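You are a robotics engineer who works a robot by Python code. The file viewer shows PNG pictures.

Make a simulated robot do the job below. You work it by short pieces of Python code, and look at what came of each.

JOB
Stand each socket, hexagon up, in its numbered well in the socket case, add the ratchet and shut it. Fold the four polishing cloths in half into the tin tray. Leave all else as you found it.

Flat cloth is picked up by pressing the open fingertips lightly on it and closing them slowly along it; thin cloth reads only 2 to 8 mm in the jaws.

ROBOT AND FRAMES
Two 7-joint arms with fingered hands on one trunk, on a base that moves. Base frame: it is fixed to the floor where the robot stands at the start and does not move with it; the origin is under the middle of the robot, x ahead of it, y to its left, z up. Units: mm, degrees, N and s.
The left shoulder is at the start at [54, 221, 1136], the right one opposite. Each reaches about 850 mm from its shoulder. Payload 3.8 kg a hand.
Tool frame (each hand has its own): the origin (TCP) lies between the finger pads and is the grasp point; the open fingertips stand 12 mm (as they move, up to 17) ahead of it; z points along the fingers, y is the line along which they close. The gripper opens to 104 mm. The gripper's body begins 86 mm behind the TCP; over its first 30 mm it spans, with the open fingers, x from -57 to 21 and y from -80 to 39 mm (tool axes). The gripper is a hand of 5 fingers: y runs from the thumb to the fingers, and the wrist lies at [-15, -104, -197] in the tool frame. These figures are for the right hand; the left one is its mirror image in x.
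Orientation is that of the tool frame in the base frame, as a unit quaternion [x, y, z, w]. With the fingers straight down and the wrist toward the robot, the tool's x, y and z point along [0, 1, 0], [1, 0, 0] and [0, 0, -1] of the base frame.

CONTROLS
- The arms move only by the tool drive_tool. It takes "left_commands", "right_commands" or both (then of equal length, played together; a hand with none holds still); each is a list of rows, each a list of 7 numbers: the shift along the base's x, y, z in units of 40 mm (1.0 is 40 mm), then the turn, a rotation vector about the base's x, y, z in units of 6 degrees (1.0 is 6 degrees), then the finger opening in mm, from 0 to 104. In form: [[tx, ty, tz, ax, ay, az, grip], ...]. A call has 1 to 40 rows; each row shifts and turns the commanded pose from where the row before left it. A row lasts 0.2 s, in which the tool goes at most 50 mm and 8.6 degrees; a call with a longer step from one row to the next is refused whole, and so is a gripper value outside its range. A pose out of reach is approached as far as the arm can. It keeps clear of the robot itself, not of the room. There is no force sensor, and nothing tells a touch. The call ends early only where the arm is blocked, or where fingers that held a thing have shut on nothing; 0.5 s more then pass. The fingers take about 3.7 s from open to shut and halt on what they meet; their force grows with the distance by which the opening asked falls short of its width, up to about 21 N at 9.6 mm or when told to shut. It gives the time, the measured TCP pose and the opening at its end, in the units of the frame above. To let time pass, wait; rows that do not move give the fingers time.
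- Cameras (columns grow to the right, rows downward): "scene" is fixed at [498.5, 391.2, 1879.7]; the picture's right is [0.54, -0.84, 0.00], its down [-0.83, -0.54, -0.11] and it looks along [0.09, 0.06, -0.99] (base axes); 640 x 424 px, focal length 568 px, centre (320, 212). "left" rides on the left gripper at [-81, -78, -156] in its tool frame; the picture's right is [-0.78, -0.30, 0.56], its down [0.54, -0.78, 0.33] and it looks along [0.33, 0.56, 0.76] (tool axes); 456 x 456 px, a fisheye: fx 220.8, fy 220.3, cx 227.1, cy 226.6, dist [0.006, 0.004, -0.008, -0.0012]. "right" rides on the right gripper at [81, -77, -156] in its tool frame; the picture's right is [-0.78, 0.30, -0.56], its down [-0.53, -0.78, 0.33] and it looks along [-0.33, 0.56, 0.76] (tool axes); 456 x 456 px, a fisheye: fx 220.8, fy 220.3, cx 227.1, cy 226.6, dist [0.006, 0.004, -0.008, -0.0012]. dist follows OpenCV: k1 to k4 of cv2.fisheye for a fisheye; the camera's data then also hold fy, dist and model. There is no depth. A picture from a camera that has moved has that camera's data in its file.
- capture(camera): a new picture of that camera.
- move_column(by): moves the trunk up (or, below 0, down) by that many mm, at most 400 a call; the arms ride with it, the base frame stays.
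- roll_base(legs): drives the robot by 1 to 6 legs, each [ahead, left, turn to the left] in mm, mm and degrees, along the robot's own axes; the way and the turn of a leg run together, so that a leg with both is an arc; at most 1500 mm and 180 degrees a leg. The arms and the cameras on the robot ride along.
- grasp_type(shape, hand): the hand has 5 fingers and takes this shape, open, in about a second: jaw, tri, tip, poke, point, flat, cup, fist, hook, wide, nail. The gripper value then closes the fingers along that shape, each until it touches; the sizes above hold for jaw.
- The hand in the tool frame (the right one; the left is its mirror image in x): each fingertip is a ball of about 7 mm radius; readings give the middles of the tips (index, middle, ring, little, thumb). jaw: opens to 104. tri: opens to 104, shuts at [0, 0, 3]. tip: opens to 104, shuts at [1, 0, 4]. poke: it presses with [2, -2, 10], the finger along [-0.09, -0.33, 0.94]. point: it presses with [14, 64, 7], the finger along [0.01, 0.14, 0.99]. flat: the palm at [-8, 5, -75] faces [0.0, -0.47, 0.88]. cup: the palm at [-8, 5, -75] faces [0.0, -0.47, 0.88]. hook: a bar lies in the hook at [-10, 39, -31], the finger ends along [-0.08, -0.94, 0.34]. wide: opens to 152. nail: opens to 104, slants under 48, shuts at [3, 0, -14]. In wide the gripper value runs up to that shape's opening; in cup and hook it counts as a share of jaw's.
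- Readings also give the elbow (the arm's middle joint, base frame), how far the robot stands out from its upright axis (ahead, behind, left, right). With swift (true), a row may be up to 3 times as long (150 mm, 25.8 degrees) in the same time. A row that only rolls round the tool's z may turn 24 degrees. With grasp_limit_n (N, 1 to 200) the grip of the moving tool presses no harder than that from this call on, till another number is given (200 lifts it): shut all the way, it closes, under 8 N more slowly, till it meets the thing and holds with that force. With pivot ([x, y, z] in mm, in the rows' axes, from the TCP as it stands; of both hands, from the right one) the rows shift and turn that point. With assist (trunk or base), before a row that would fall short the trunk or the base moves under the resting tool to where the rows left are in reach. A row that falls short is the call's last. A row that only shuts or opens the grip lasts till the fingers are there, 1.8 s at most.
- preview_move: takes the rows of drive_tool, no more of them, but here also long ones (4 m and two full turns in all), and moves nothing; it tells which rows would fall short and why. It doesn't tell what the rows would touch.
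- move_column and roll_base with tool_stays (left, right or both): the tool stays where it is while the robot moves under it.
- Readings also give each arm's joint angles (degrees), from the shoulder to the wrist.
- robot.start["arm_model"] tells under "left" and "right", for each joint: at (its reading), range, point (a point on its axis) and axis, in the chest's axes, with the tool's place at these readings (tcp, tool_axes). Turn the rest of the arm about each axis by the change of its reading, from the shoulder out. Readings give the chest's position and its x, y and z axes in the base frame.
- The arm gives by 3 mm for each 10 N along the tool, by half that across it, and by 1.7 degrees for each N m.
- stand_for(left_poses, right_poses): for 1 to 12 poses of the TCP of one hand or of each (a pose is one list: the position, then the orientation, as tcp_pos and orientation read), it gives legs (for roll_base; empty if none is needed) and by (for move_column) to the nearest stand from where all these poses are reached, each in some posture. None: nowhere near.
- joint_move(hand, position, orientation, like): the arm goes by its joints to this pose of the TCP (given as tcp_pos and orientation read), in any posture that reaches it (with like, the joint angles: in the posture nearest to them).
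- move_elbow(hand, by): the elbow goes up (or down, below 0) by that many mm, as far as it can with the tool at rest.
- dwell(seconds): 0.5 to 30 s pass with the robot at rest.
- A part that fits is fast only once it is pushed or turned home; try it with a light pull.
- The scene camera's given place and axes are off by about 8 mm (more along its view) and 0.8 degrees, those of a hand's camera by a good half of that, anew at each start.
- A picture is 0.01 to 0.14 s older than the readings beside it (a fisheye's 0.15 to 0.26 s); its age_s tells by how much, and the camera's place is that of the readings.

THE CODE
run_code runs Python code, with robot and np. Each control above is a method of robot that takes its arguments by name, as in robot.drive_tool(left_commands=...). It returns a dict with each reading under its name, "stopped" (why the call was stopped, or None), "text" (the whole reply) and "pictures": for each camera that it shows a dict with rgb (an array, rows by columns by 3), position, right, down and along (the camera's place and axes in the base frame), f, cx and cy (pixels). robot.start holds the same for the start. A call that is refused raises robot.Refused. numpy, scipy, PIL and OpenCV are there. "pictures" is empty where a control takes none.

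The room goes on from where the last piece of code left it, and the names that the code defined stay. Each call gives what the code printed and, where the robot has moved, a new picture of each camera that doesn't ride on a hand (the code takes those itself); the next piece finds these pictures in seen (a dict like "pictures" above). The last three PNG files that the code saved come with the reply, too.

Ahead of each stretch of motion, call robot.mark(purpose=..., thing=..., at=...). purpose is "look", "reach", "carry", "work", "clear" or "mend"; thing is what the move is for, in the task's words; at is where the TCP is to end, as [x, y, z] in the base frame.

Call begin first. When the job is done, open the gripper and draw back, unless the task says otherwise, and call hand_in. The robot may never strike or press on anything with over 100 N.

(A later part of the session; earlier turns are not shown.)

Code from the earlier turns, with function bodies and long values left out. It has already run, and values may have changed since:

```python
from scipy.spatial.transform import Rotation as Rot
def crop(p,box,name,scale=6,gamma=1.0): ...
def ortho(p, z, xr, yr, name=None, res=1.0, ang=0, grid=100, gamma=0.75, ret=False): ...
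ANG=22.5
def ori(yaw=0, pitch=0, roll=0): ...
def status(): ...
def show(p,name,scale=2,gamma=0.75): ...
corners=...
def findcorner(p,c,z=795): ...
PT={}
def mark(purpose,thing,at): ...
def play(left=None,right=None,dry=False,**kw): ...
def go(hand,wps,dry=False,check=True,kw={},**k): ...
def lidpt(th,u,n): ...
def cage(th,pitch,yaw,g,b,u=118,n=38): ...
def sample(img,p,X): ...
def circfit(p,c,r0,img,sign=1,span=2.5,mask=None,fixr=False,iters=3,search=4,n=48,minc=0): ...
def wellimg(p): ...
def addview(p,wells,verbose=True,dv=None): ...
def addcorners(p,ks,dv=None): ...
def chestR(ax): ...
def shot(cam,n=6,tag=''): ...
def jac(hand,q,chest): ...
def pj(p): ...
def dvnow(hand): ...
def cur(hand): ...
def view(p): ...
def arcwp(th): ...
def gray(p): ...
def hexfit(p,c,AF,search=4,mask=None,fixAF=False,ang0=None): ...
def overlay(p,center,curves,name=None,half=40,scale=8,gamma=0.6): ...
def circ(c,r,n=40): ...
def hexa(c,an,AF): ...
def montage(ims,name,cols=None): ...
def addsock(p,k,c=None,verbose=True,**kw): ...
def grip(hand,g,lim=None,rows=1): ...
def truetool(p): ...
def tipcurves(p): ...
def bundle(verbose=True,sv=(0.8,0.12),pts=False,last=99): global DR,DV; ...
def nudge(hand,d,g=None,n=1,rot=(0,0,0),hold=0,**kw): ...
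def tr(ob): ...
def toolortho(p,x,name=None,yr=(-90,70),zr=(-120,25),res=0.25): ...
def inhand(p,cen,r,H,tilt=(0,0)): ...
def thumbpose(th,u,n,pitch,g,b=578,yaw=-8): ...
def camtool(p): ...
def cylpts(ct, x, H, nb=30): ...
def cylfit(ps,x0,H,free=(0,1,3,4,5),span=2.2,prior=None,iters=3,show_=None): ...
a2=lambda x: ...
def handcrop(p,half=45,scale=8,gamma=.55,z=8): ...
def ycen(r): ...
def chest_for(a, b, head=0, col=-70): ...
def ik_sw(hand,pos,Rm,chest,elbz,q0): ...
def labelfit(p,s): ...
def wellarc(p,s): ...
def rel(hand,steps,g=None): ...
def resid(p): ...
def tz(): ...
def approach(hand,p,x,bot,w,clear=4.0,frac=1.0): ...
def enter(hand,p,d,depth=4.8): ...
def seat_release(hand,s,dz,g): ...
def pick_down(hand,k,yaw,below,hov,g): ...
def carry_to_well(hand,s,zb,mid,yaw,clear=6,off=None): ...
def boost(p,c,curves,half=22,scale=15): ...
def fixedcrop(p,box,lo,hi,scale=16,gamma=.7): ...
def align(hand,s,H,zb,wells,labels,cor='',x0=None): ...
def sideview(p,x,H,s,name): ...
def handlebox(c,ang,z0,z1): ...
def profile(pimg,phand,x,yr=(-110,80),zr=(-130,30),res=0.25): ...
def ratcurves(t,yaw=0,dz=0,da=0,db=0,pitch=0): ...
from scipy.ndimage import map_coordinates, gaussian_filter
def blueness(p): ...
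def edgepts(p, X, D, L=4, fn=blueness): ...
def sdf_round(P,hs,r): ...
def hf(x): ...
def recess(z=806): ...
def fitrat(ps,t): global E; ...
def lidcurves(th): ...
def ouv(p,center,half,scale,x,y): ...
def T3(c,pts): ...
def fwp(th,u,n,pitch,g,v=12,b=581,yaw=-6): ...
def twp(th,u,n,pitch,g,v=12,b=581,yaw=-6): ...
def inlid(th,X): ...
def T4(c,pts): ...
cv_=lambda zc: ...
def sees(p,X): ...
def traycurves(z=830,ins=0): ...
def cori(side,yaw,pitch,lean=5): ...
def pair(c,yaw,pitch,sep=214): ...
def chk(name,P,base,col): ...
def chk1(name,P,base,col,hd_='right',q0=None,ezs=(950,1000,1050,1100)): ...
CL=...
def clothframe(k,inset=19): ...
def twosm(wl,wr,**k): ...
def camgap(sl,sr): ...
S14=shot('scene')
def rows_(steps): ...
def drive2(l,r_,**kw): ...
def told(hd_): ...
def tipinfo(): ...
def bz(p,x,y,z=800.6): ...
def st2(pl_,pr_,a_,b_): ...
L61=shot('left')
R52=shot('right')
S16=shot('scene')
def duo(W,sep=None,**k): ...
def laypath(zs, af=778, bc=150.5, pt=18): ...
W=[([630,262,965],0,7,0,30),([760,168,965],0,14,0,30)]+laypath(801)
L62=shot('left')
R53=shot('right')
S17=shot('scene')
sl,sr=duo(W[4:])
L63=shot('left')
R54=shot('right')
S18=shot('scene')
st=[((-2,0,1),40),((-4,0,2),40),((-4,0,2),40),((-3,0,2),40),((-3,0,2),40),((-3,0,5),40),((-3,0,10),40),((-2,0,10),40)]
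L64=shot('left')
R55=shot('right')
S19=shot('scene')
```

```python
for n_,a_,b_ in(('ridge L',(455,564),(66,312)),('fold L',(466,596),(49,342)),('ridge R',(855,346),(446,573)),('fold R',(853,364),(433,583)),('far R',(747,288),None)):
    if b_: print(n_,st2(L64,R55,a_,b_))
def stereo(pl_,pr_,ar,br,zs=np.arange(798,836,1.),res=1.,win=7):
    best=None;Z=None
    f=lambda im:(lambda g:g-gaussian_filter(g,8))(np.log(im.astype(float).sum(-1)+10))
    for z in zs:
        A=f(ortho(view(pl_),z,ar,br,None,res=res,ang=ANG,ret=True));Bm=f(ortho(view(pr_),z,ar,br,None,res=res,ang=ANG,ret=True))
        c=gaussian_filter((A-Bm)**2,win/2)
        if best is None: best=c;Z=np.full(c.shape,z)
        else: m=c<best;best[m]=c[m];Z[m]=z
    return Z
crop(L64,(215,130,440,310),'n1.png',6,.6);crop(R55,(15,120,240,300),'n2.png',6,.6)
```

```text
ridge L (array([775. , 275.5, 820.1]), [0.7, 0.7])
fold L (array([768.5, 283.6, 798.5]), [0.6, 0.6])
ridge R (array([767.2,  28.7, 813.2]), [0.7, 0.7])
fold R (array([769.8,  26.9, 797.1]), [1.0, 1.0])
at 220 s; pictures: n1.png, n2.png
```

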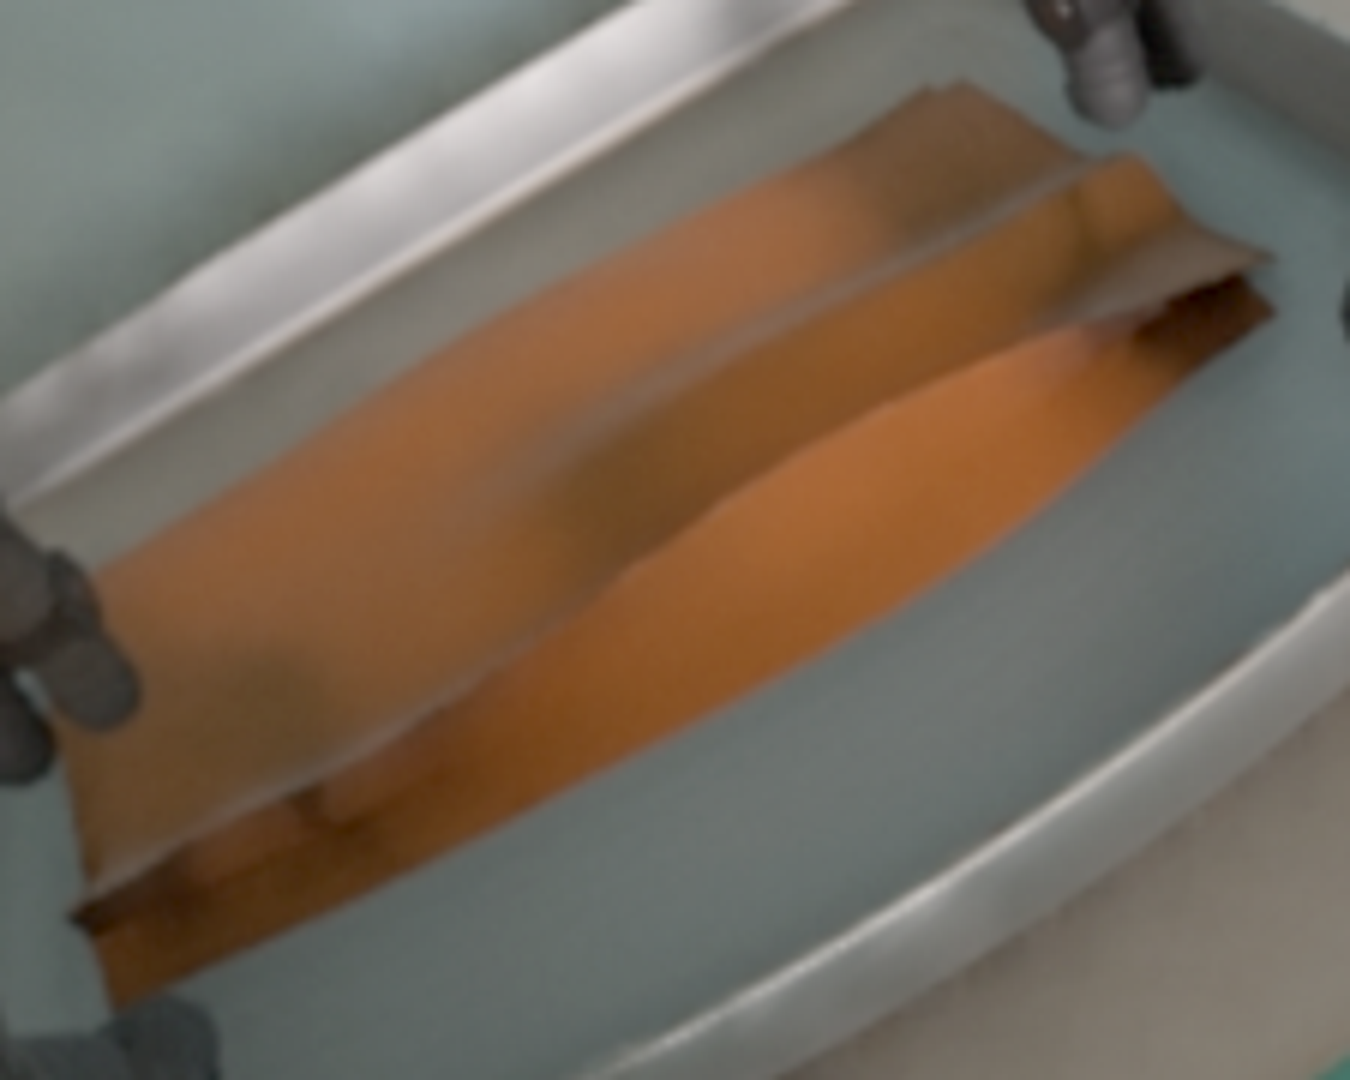

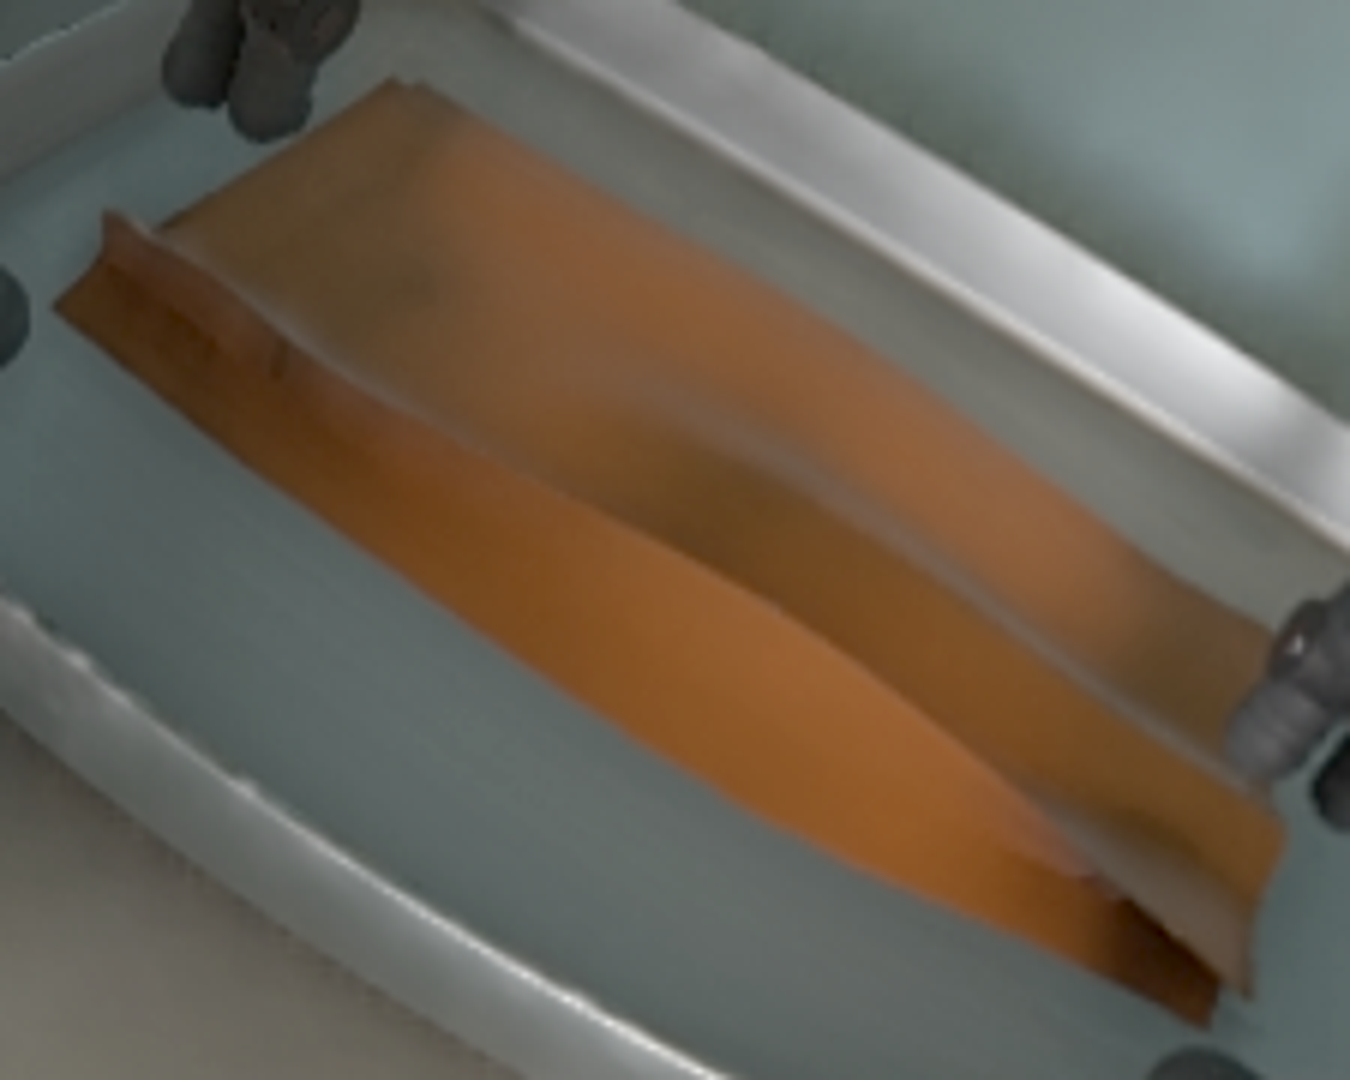

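```python
def fitpose(p,ks):
    q=view(p);out=[]
    for k in ks.split():
        c=corners[k];cc=findcorner(q,(*PT[k][:2],c[2],c[3]),800.6)
        if cc is not None and np.all(np.isfinite(cc)): out.append((k,np.round(cc-PT[k][:2],1).tolist()))
    print(p['cam'],p['id'],out)
fitpose(L61,'p_fl p_fr p_nl p_nr g_fl');fitpose(R52,'p_fl p_nl p_nr g_nl g_fl g_nr');fitpose(L64,'g_fl p_fr');fitpose(R55,'g_fr g_fl');fitpose(S19,'p_fl p_fr p_nl p_nr g_fl g_fr g_nl g_nr')
ortho(view(S16),800.6,(370,680),(-30,570),'o1.png',res=.4,ang=ANG,grid=20,gamma=.7)
ortho(view(S14),800.6,(370,680),(-30,570),'o2.png',res=.4,ang=ANG,grid=20,gamma=.7)
```

```text
left 140 [('p_fl', [0.8, 1.2]), ('p_fr', [1.0, 0.9]), ('p_nl', [0.2, 1.0]), ('g_fl', [1.5, 0.4])]
right 141 [('p_fl', [1.2, 1.8]), ('p_nr', [0.4, 2.1]), ('g_nl', [0.7, 1.6]), ('g_nr', [0.3, 0.2])]
left 149 [('g_fl', [0.3, 1.3]), ('p_fr', [0.1, 1.7])]
right 150 [('g_fr', [-0.9, -0.5])]
scene 151 [('p_fl', [-0.4, -0.1]), ('p_nr', [0.1, 0.5]), ('g_nl', [-0.1, -0.1]), ('g_nr', [-0.5, -0.1])]
at 220 s; pictures: o1.png, o2.png
```

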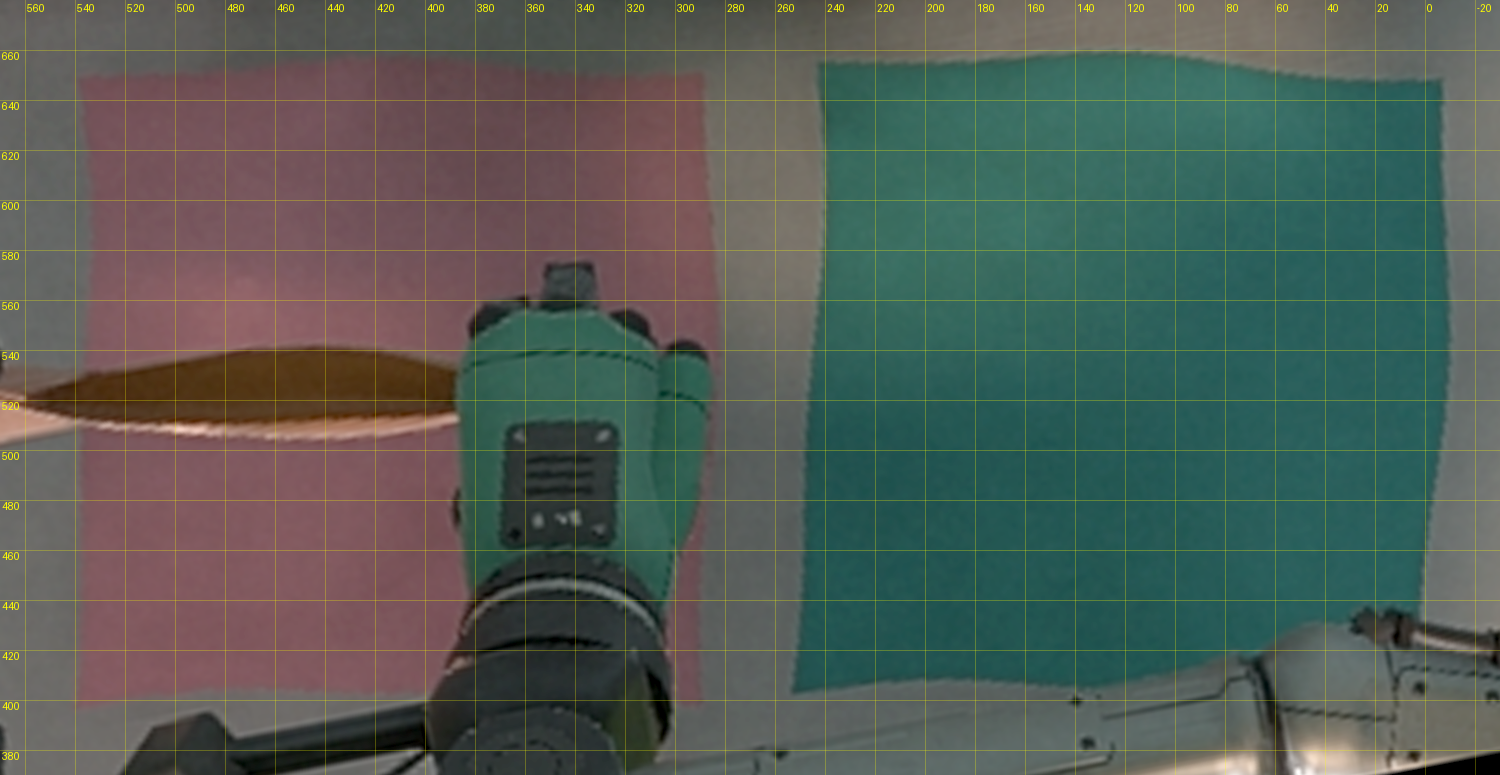

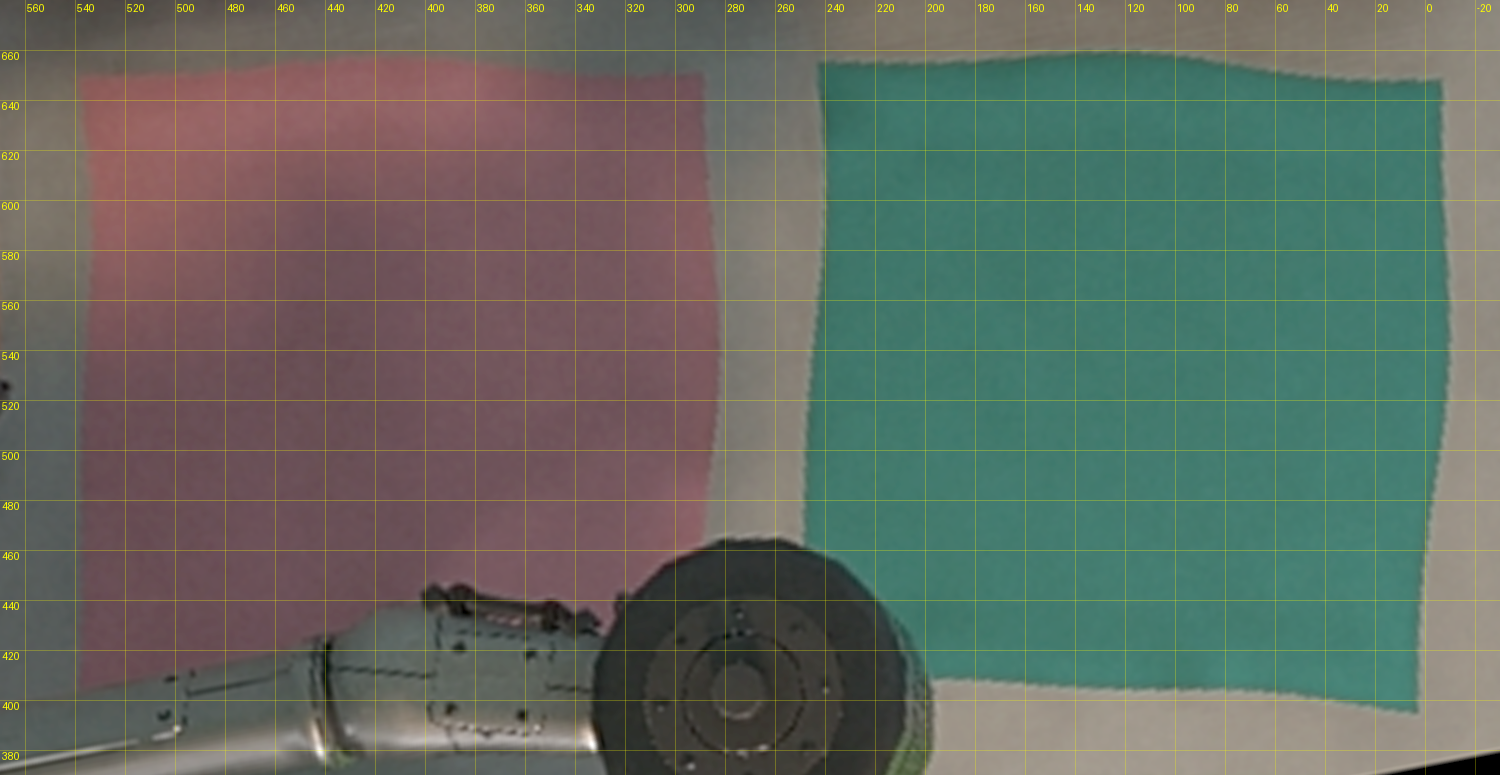

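```python
CL['pink']=dict(L=(525.3,538.2),R=(525,284.8))
c,yw,SEP=clothframe('pink',23);print(c,yw,SEP)
LEAN=4.5
def cori(side,yaw,pitch,lean=None):
    lean=LEAN if lean is None else lean
    return ori(yaw,pitch)@Rot.from_euler('y',-lean if side=='left' else lean,degrees=True).as_matrix()
W=[([742,156,882],0,16,30,25),([630,295,892],0,8,30,36),([c[0]+4,c[1]-5,852],yw,.5,30,32),([*c,826],yw,.5,30,16)]
sl,sr=duo(W);print(camgap(sl,sr))
assert play(sl,sr,dry=True)
mark('reach','pink polishing cloth',[c[0],c[1]+SEP/2,811])
play(sl,sr);status();tipinfo()
L65=shot('left');R56=shot('right');S20=shot('scene')
fitpose(L65,'p_fr p_nl');fitpose(R56,'p_fl p_nr g_nl');print(cur('left')[0],cur('right')[0])
ortho(view(S20),804,(690,930),(-30,330),'p0.png',res=.3,ang=ANG,grid=20,gamma=.6)
```

```text
[525.1 411.5] -0.06783238288577838 207.4001775847839
[68. 68. 71. 71. 71. 70. 69. 69. 69. 68. 68. 68. 68. 68. 68.]
15 rows: ['every row is in reach']
["left joints allow a turn about the tool's z of: [20.0, -120.0]", "right joints allow a turn about the tool's z of: [280.0, -70.0]"]
t 223.1 base [102.1 216.9] 0.1 chest [ 117.4  218.4 1141. ] bow 8.9
left [525.1 514.8 828. ] yaw/pitch/roll [-0.1  0.8 -5. ] grip 31.2 tri q [ 24.9  95.1 -40.8 132.8  42.9 -41.5  64.5] elb [ 175.8  732.5 1148.2]
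right [524.4 307.  822.5] yaw/pitch/roll [-0.2  0.5  3.8] grip 30.2 tri q [  76.8   15.1  -91.8  110.8 -150.2   91.3  -83.2] elb [ 425.6  -49.7 1026. ]
left told [525.1 514.8 828. ] grip 31.2 [[-8.4, 21.6, 3.8], [9.5, 21.6, 3.5], [0.2, -22.0, 3.3]]
right told [524.4 307.  822.5] grip 30.2 [[9.0, 22.1, 4.4], [-9.4, 21.3, 4.4], [0.0, -22.7, 3.4]]
left 152 [('p_fr', [1.6, 0.4]), ('p_nl', [0.3, 0.5])]
right 153 [('p_fl', [0.4, -0.1]), ('p_nr', [0.8, -0.1]), ('g_nl', [0.0, 0.4])]
[526.4 517.3 826.2] [524.4 307.5 824.6]
at 223 s; pictures: scene, p0.png
```

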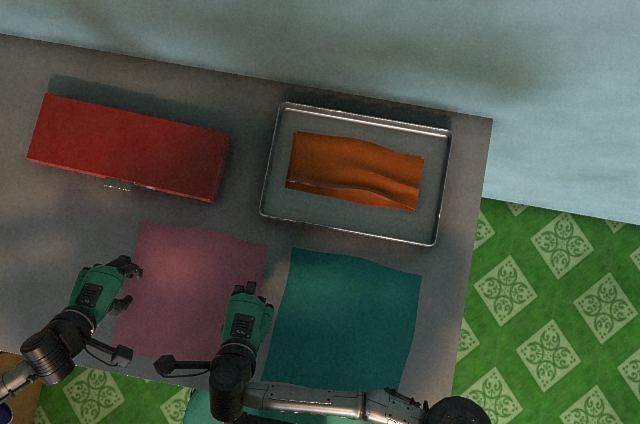

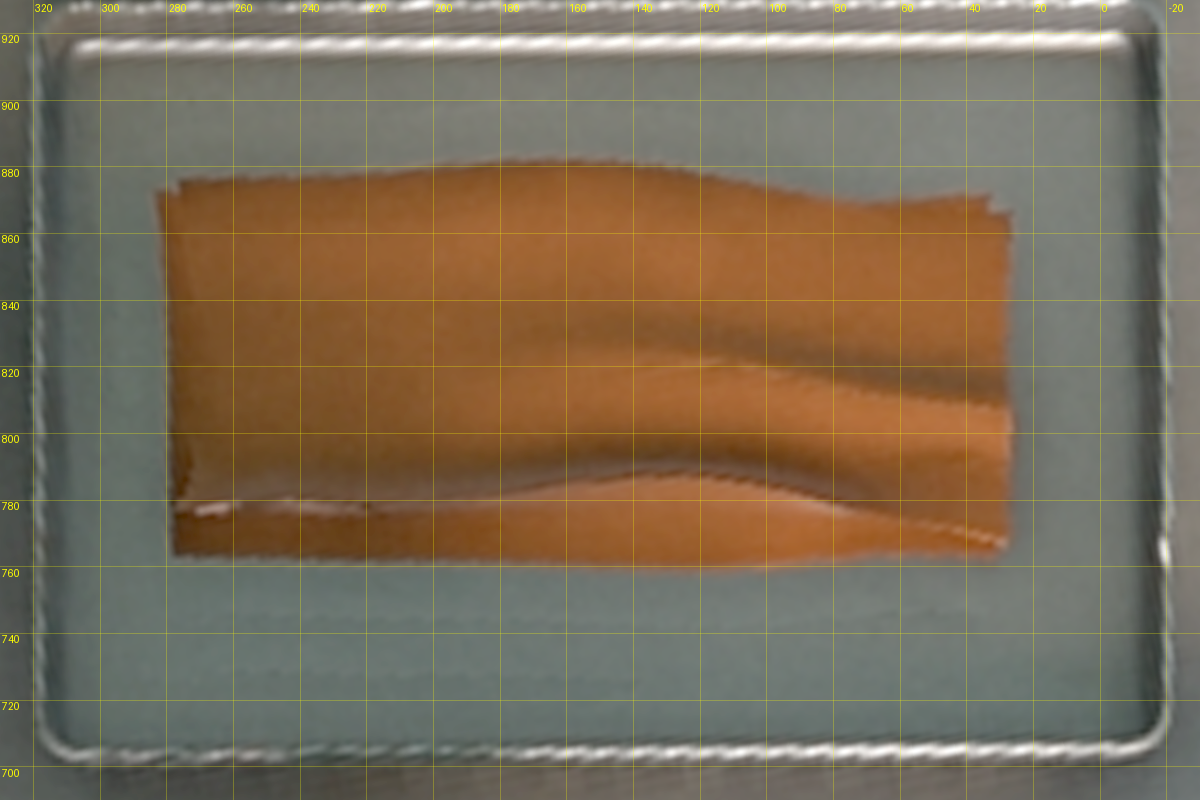

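```python
def touchpinch(dl,dr,g=30,rl=0,rr=0,name='pink'):
    z0={k:told(k) for k in('left','right')};fr=np.array([.42,.35,.17,.06]);dl=np.array(dl,float);dr=np.array(dr,float)
    drive2([(dl*f,g,(0,rl*f,0)) for f in fr],[(dr*f,g,(0,rr*f,0)) for f in fr]);tipinfo()
    el,er=told('left')-z0['left']-dl,told('right')-z0['right']-dr;print('short of the aim',el,er)
    if min(el[2],er[2])<1.3: print('too light');return False
    mark('work',name+' polishing cloth',cur('left')[0])
    gs=[x for x in range(g-4,11,-4)]+[0,0]
    drive2([((0,0,0),x) for x in gs],[((0,0,0),x) for x in gs],grasp_limit_n=20);tipinfo();status();return True
touchpinch((-1,-3,-16.5),(.7,0,-14.2),rl=.4)
L66=shot('left');R57=shot('right');S21=shot('scene')
montage([ortho(view(p),800.6,(390,670),(270,560),None,res=.4,ang=ANG,grid=20,gamma=.6) for p in(L66,R57)],'q1.png')
montage([handcrop(L66,half=60,scale=6),handcrop(R57,half=60,scale=6)],'q2.png')
```

```text
left told [524.3 511.5 815. ] grip 30.8 [[-8.4, 21.6, 3.8], [9.5, 21.6, 3.5], [0.2, -22.0, 3.3]]
right told [524.8 307.1 810. ] grip 31.0 [[9.0, 22.1, 4.4], [-9.4, 21.3, 4.4], [0.0, -22.7, 3.4]]
short of the aim [ 0.3 -0.3  3.5] [-0.3  0.1  1.7]
left told [524.5 510.2 813.8] grip 0.0 [[-11.2, -1.5, 3.6], [11.2, 3.5, 2.7], [-0.2, 6.4, 1.3]]
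right told [525.  306.9 810. ] grip 1.1 [[7.0, 6.0, 3.0], [-9.1, 3.8, 1.9], [0.1, -0.3, 0.1]]
t 227.3 base [102.1 216.9] 0.1 chest [ 117.3  217.4 1141. ] bow 8.9
left [524.5 510.2 813.8] yaw/pitch/roll [-0.2  0.5 -5.1] grip 0.0 tri q [ 23.9  92.4 -41.5 131.7  40.3 -42.1  64.9] elb [ 179.7  731.8 1134.1]
right [525.  306.9 810. ] yaw/pitch/roll [-0.1  0.6  3.8] grip 1.1 tri q [  76.    15.   -93.   109.8 -151.5   89.8  -82.7] elb [ 423.2  -49.9 1021. ]
at 229 s; pictures: scene, q1.png, q2.png
```

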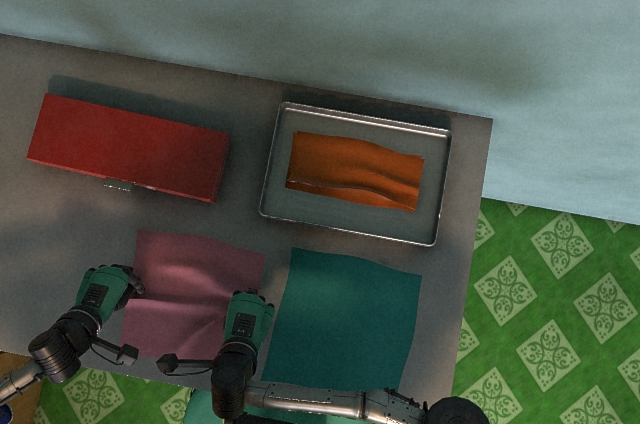

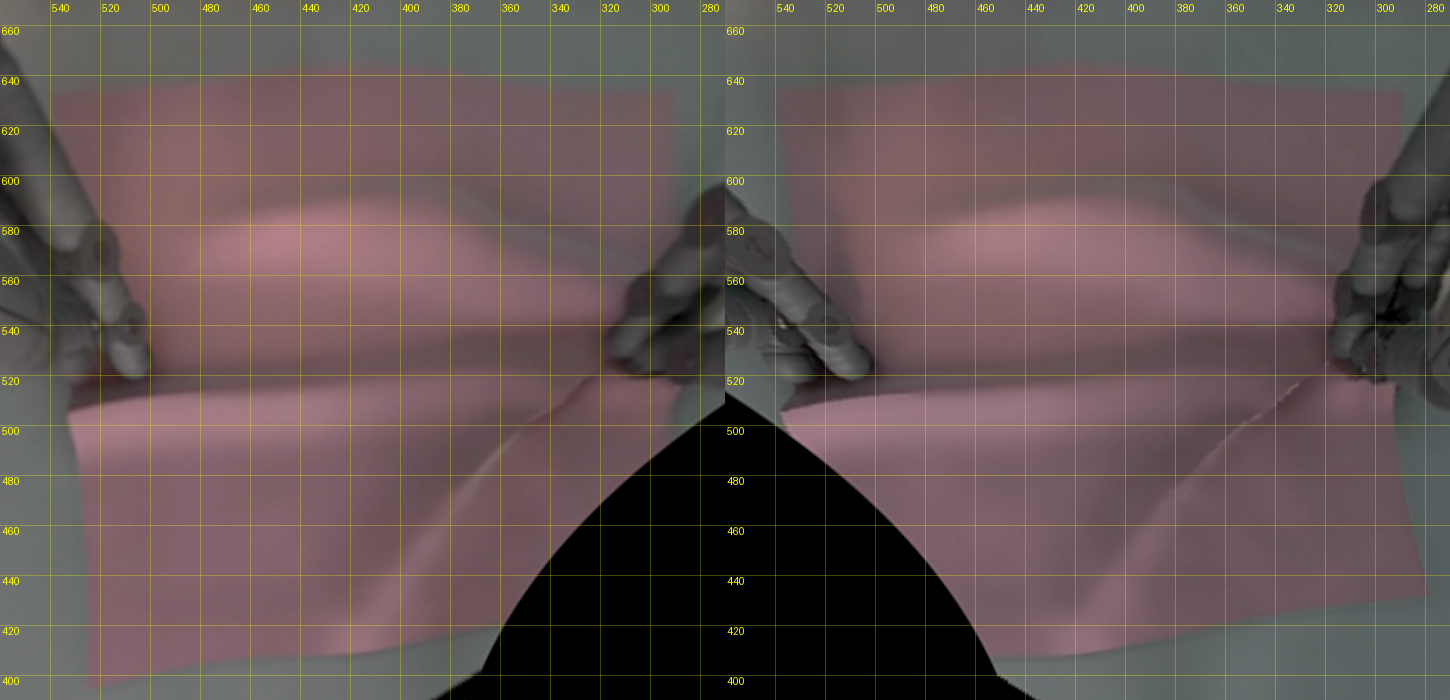

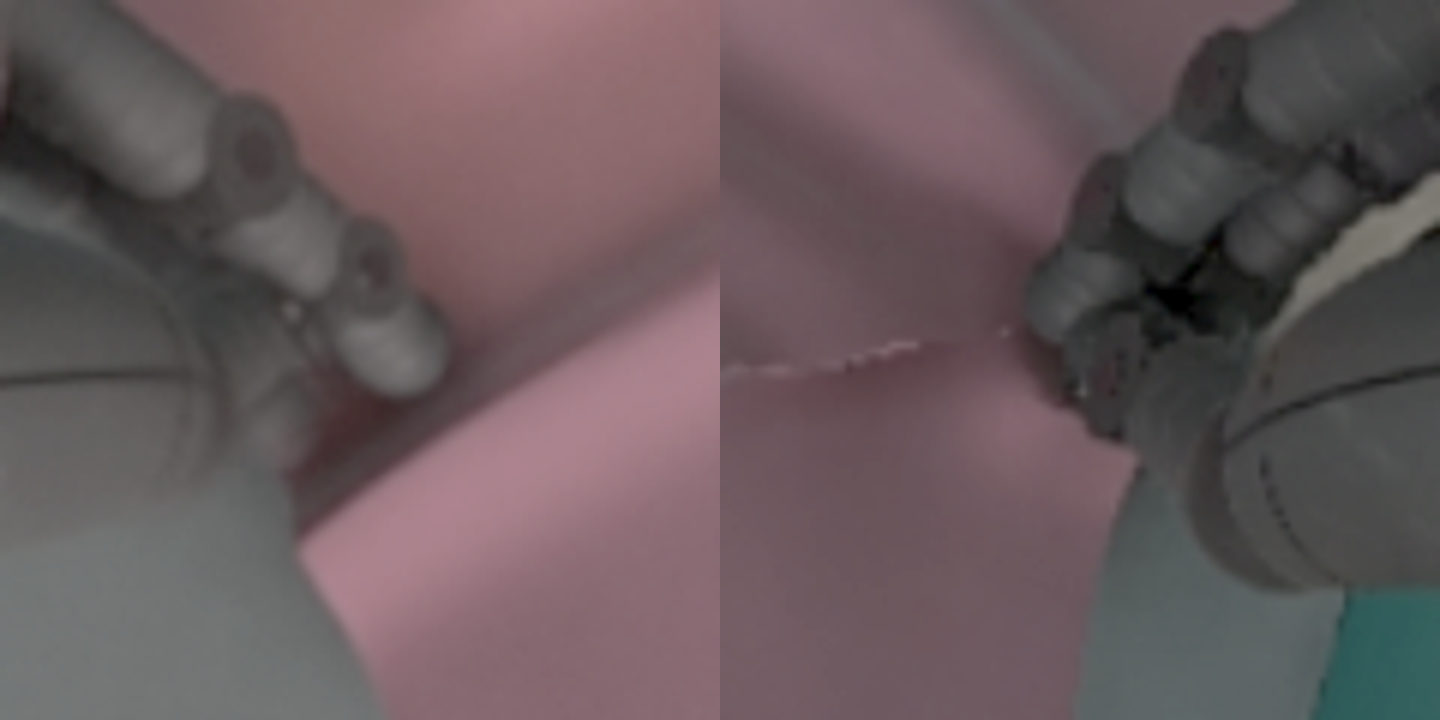

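```python
mark('mend','pink polishing cloth',[516,508,826])
drive2([((0,0,6),0),((-2,0,6),46),((-3,-1,3),46),((-3,-2,0),46)],[((0,0,5),0),((0,0,6),0),((0,0,3),0),((0,0,0),0)]);tipinfo()
L67=shot('left');R58=shot('right');S22=shot('scene')
montage([ortho(view(p),800.6,(390,670),(270,560),None,res=.4,ang=ANG,grid=20,gamma=.6) for p in(L67,R58)],'r1.png')
montage([handcrop(L67,half=60,scale=6),handcrop(R58,half=60,scale=6),overlay(view(R58),cur('left')[0],[],half=40,scale=9),overlay(view(L67),cur('right')[0],[],half=40,scale=9)],'r2.png',cols=2)
```

```text
left told [516.2 508.1 826.7] grip 36.9 [[-10.6, 29.4, 4.4], [10.3, 29.8, 2.4], [1.0, -26.8, 3.5]]
right told [525.1 306.9 821.9] grip 0.4 [[9.7, 5.4, 2.5], [-8.5, 2.7, 2.3], [1.7, 0.9, 0.2]]
at 230 s; pictures: scene, r1.png, r2.png
```

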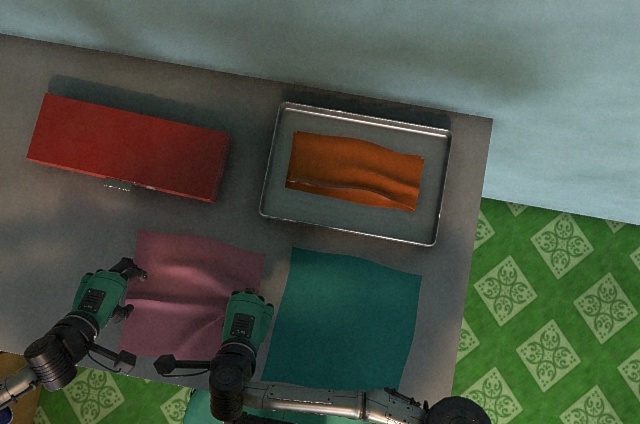

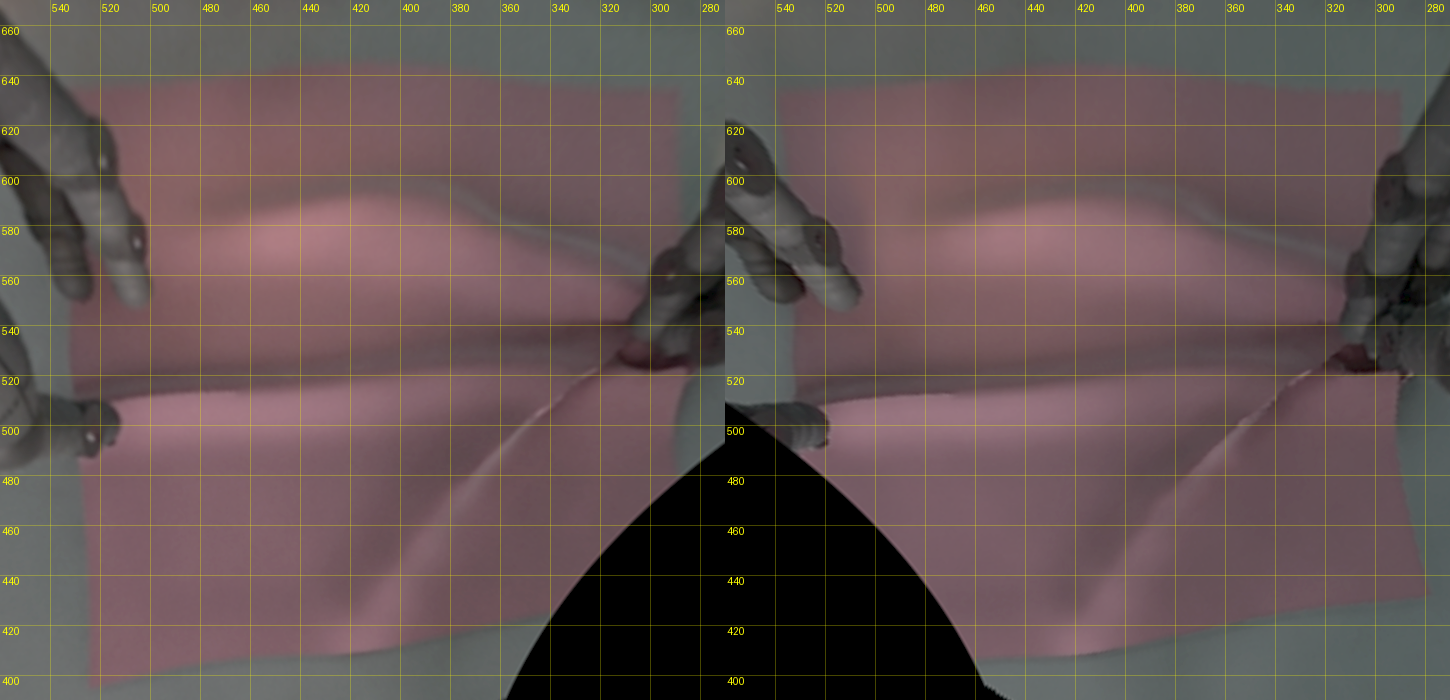

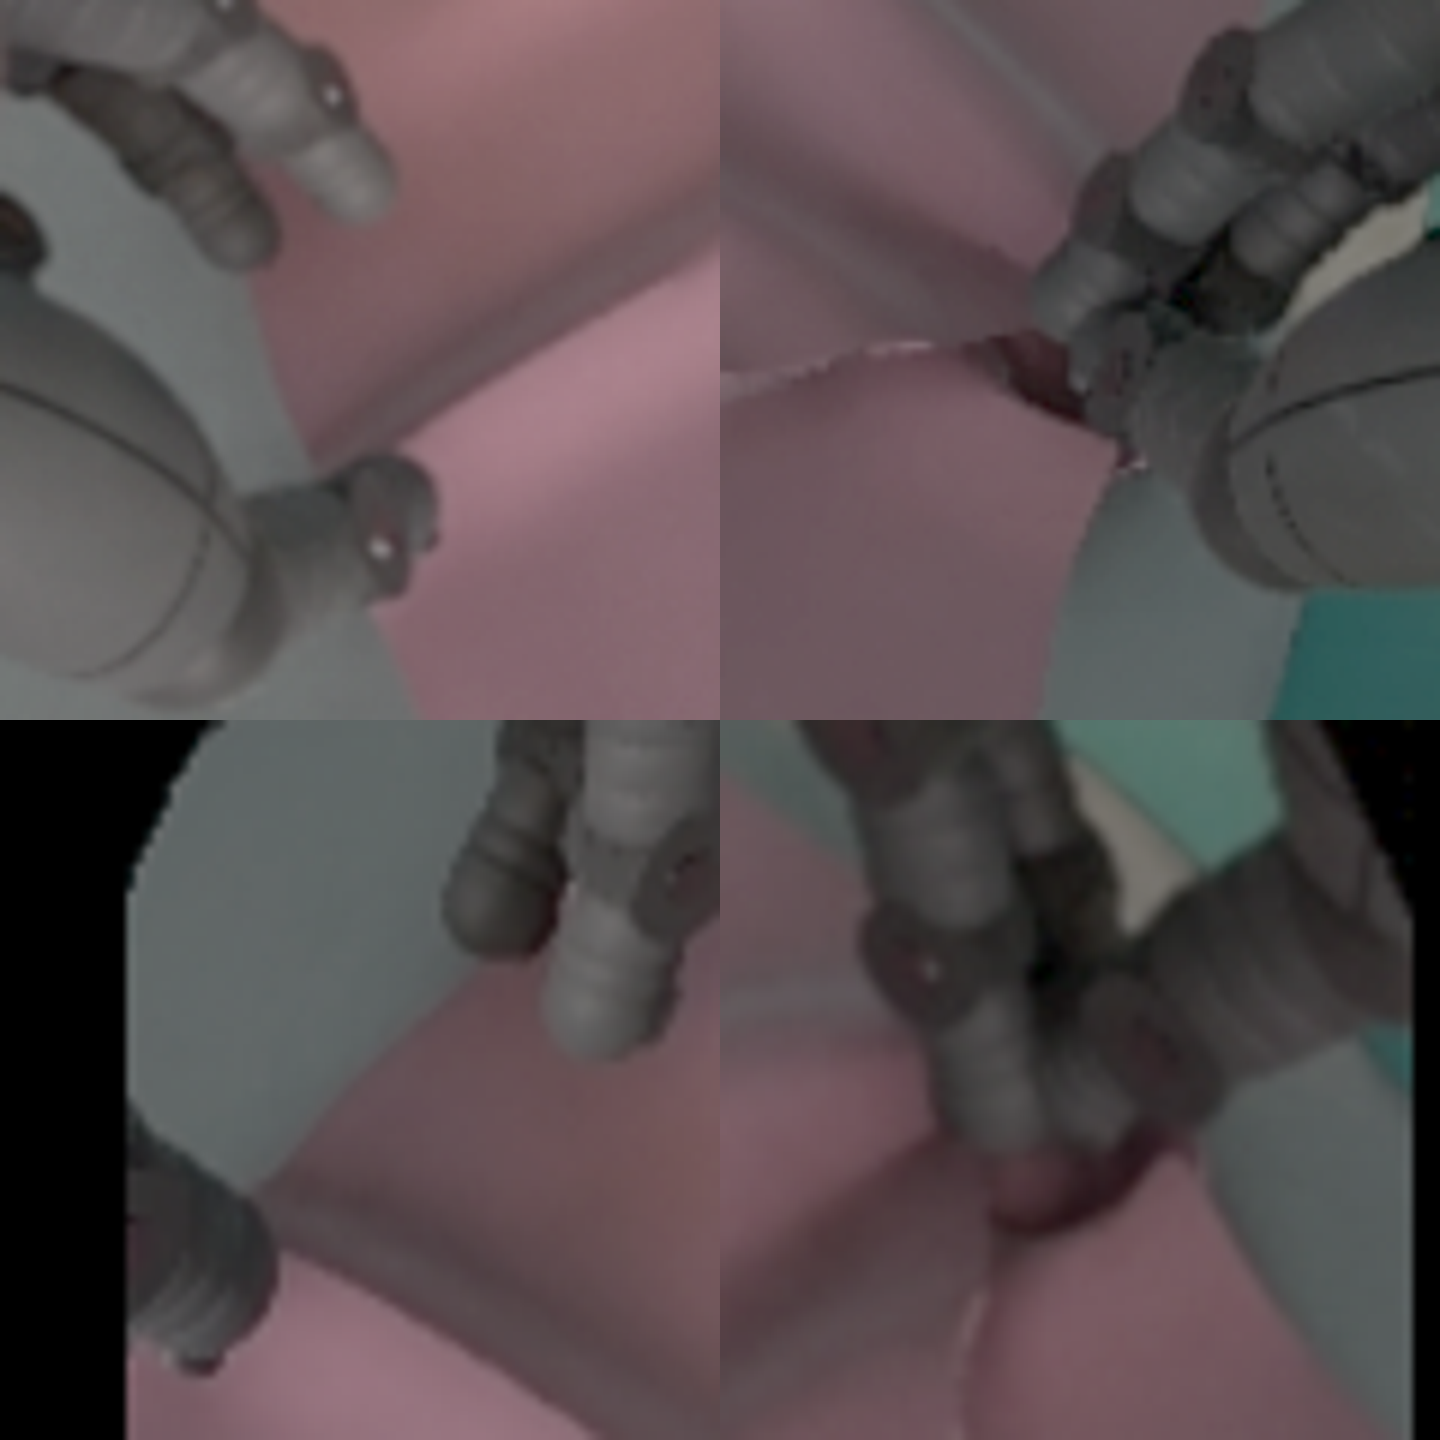

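```python
mark('mend','pink polishing cloth',[516,508,812])
l=[((0,-1,0),44,(0,-.5,0)),((-1,-1,0),44),((0,0,0),44),((0,0,0),44),((0,0,0),44),((0,0,0),44)]
r_=[((1.5,0,0),32,(0,-.2,0)),((1.5,0,0),32),((1.5,0,0),32),((1,0,0),32),((.5,0,0),32),((0,0,0),32)]
drive2(l,r_);tipinfo();status()
z0={k:told(k) for k in('left','right')};fr=np.array([.42,.35,.17,.06]);dl=np.array([0,0,810-z0['left'][2]]);dr=np.array([0,0,805.3-z0['right'][2]])
drive2([(dl*f,44) for f in fr],[(dr*f,32) for f in fr]);tipinfo();status()
print('short of the aim',told('left')-z0['left']-dl,told('right')-z0['right']-dr)
L68=shot('left');R59=shot('right')
for p in(L68,R59):
    t,Rm=truetool(p);print(p['cam'],t,[np.round(t+Rm@p['tips'][i],1) for i in(0,1,4)])
montage([ortho(view(p),800.6,(390,670),(270,560),None,res=.4,ang=ANG,grid=20,gamma=.6) for p in(L68,R59)],'s1.png')
montage([handcrop(L68,half=60,scale=6),handcrop(R59,half=60,scale=6),overlay(view(R59),cur('left')[0],[],half=40,scale=9),overlay(view(L68),cur('right')[0],[],half=40,scale=9)],'s2.png',cols=2)
```

```text
left told [515.2 506.4 826.6] grip 45.8 [[-8.7, 29.3, 4.2], [9.2, 29.0, 3.1], [0.2, -30.2, 3.2]]
right told [531.3 306.3 822.4] grip 34.8 [[9.2, 23.5, 4.0], [-8.6, 23.0, 3.1], [-0.3, -24.8, 3.1]]
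t 232.0 base [102.1 216.9] 0.1 chest [ 117.2  218.2 1141. ] bow 8.9
left [515.2 506.4 826.6] yaw/pitch/roll [-0.   0.8 -5. ] grip 45.8 tri q [ 24.5  95.7 -41.5 135.   40.2 -42.2  67.6] elb [ 175.5  731.4 1150.1]
right [531.3 306.3 822.4] yaw/pitch/roll [-0.2  0.5  3.8] grip 34.8 tri q [  77.3   15.1  -91.8  109.8 -149.7   90.3  -83.7] elb [ 426.4  -50.2 1028.2]
left told [513.5 506.3 814.7] grip 42.0 [[-8.6, 25.2, 4.8], [8.2, 28.2, 3.9], [1.3, -29.0, 3.6]]
right told [530.3 306.8 809.5] grip 30.0 [[7.5, 21.2, 4.2], [-8.7, 20.7, 3.1], [-0.6, -19.7, 2.5]]
t 233.3 base [102. 217.] 0.1 chest [ 115.4  217.5 1141.3] bow 8.8
left [513.5 506.3 814.7] yaw/pitch/roll [-0.2  0.6 -5. ] grip 42.0 tri q [ 23.6  93.9 -42.3 133.8  38.  -42.1  67.8] elb [ 177.5  731.8 1141.1]
right [530.3 306.8 809.5] yaw/pitch/roll [-0.   0.9  4. ] grip 30.0 tri q [  76.4   15.   -93.2  108.8 -151.4   88.7  -83. ] elb [ 424.2  -50.1 1022.9]
short of the aim [-1.7 -0.1  4.7] [-1.   0.5  4.2]
left [514.8 508.8 812.9] [array([540.1, 499.9, 809.1]), array([543.1, 516.7, 808.7]), array([485.9, 509.7, 808.8])]
right [530.4 307.3 811.6] [array([551.6, 315.1, 808.3]), array([551.1, 298.9, 808.2]), array([510.7, 306.9, 808.8])]
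at 233 s; pictures: scene, s1.png, s2.png
```

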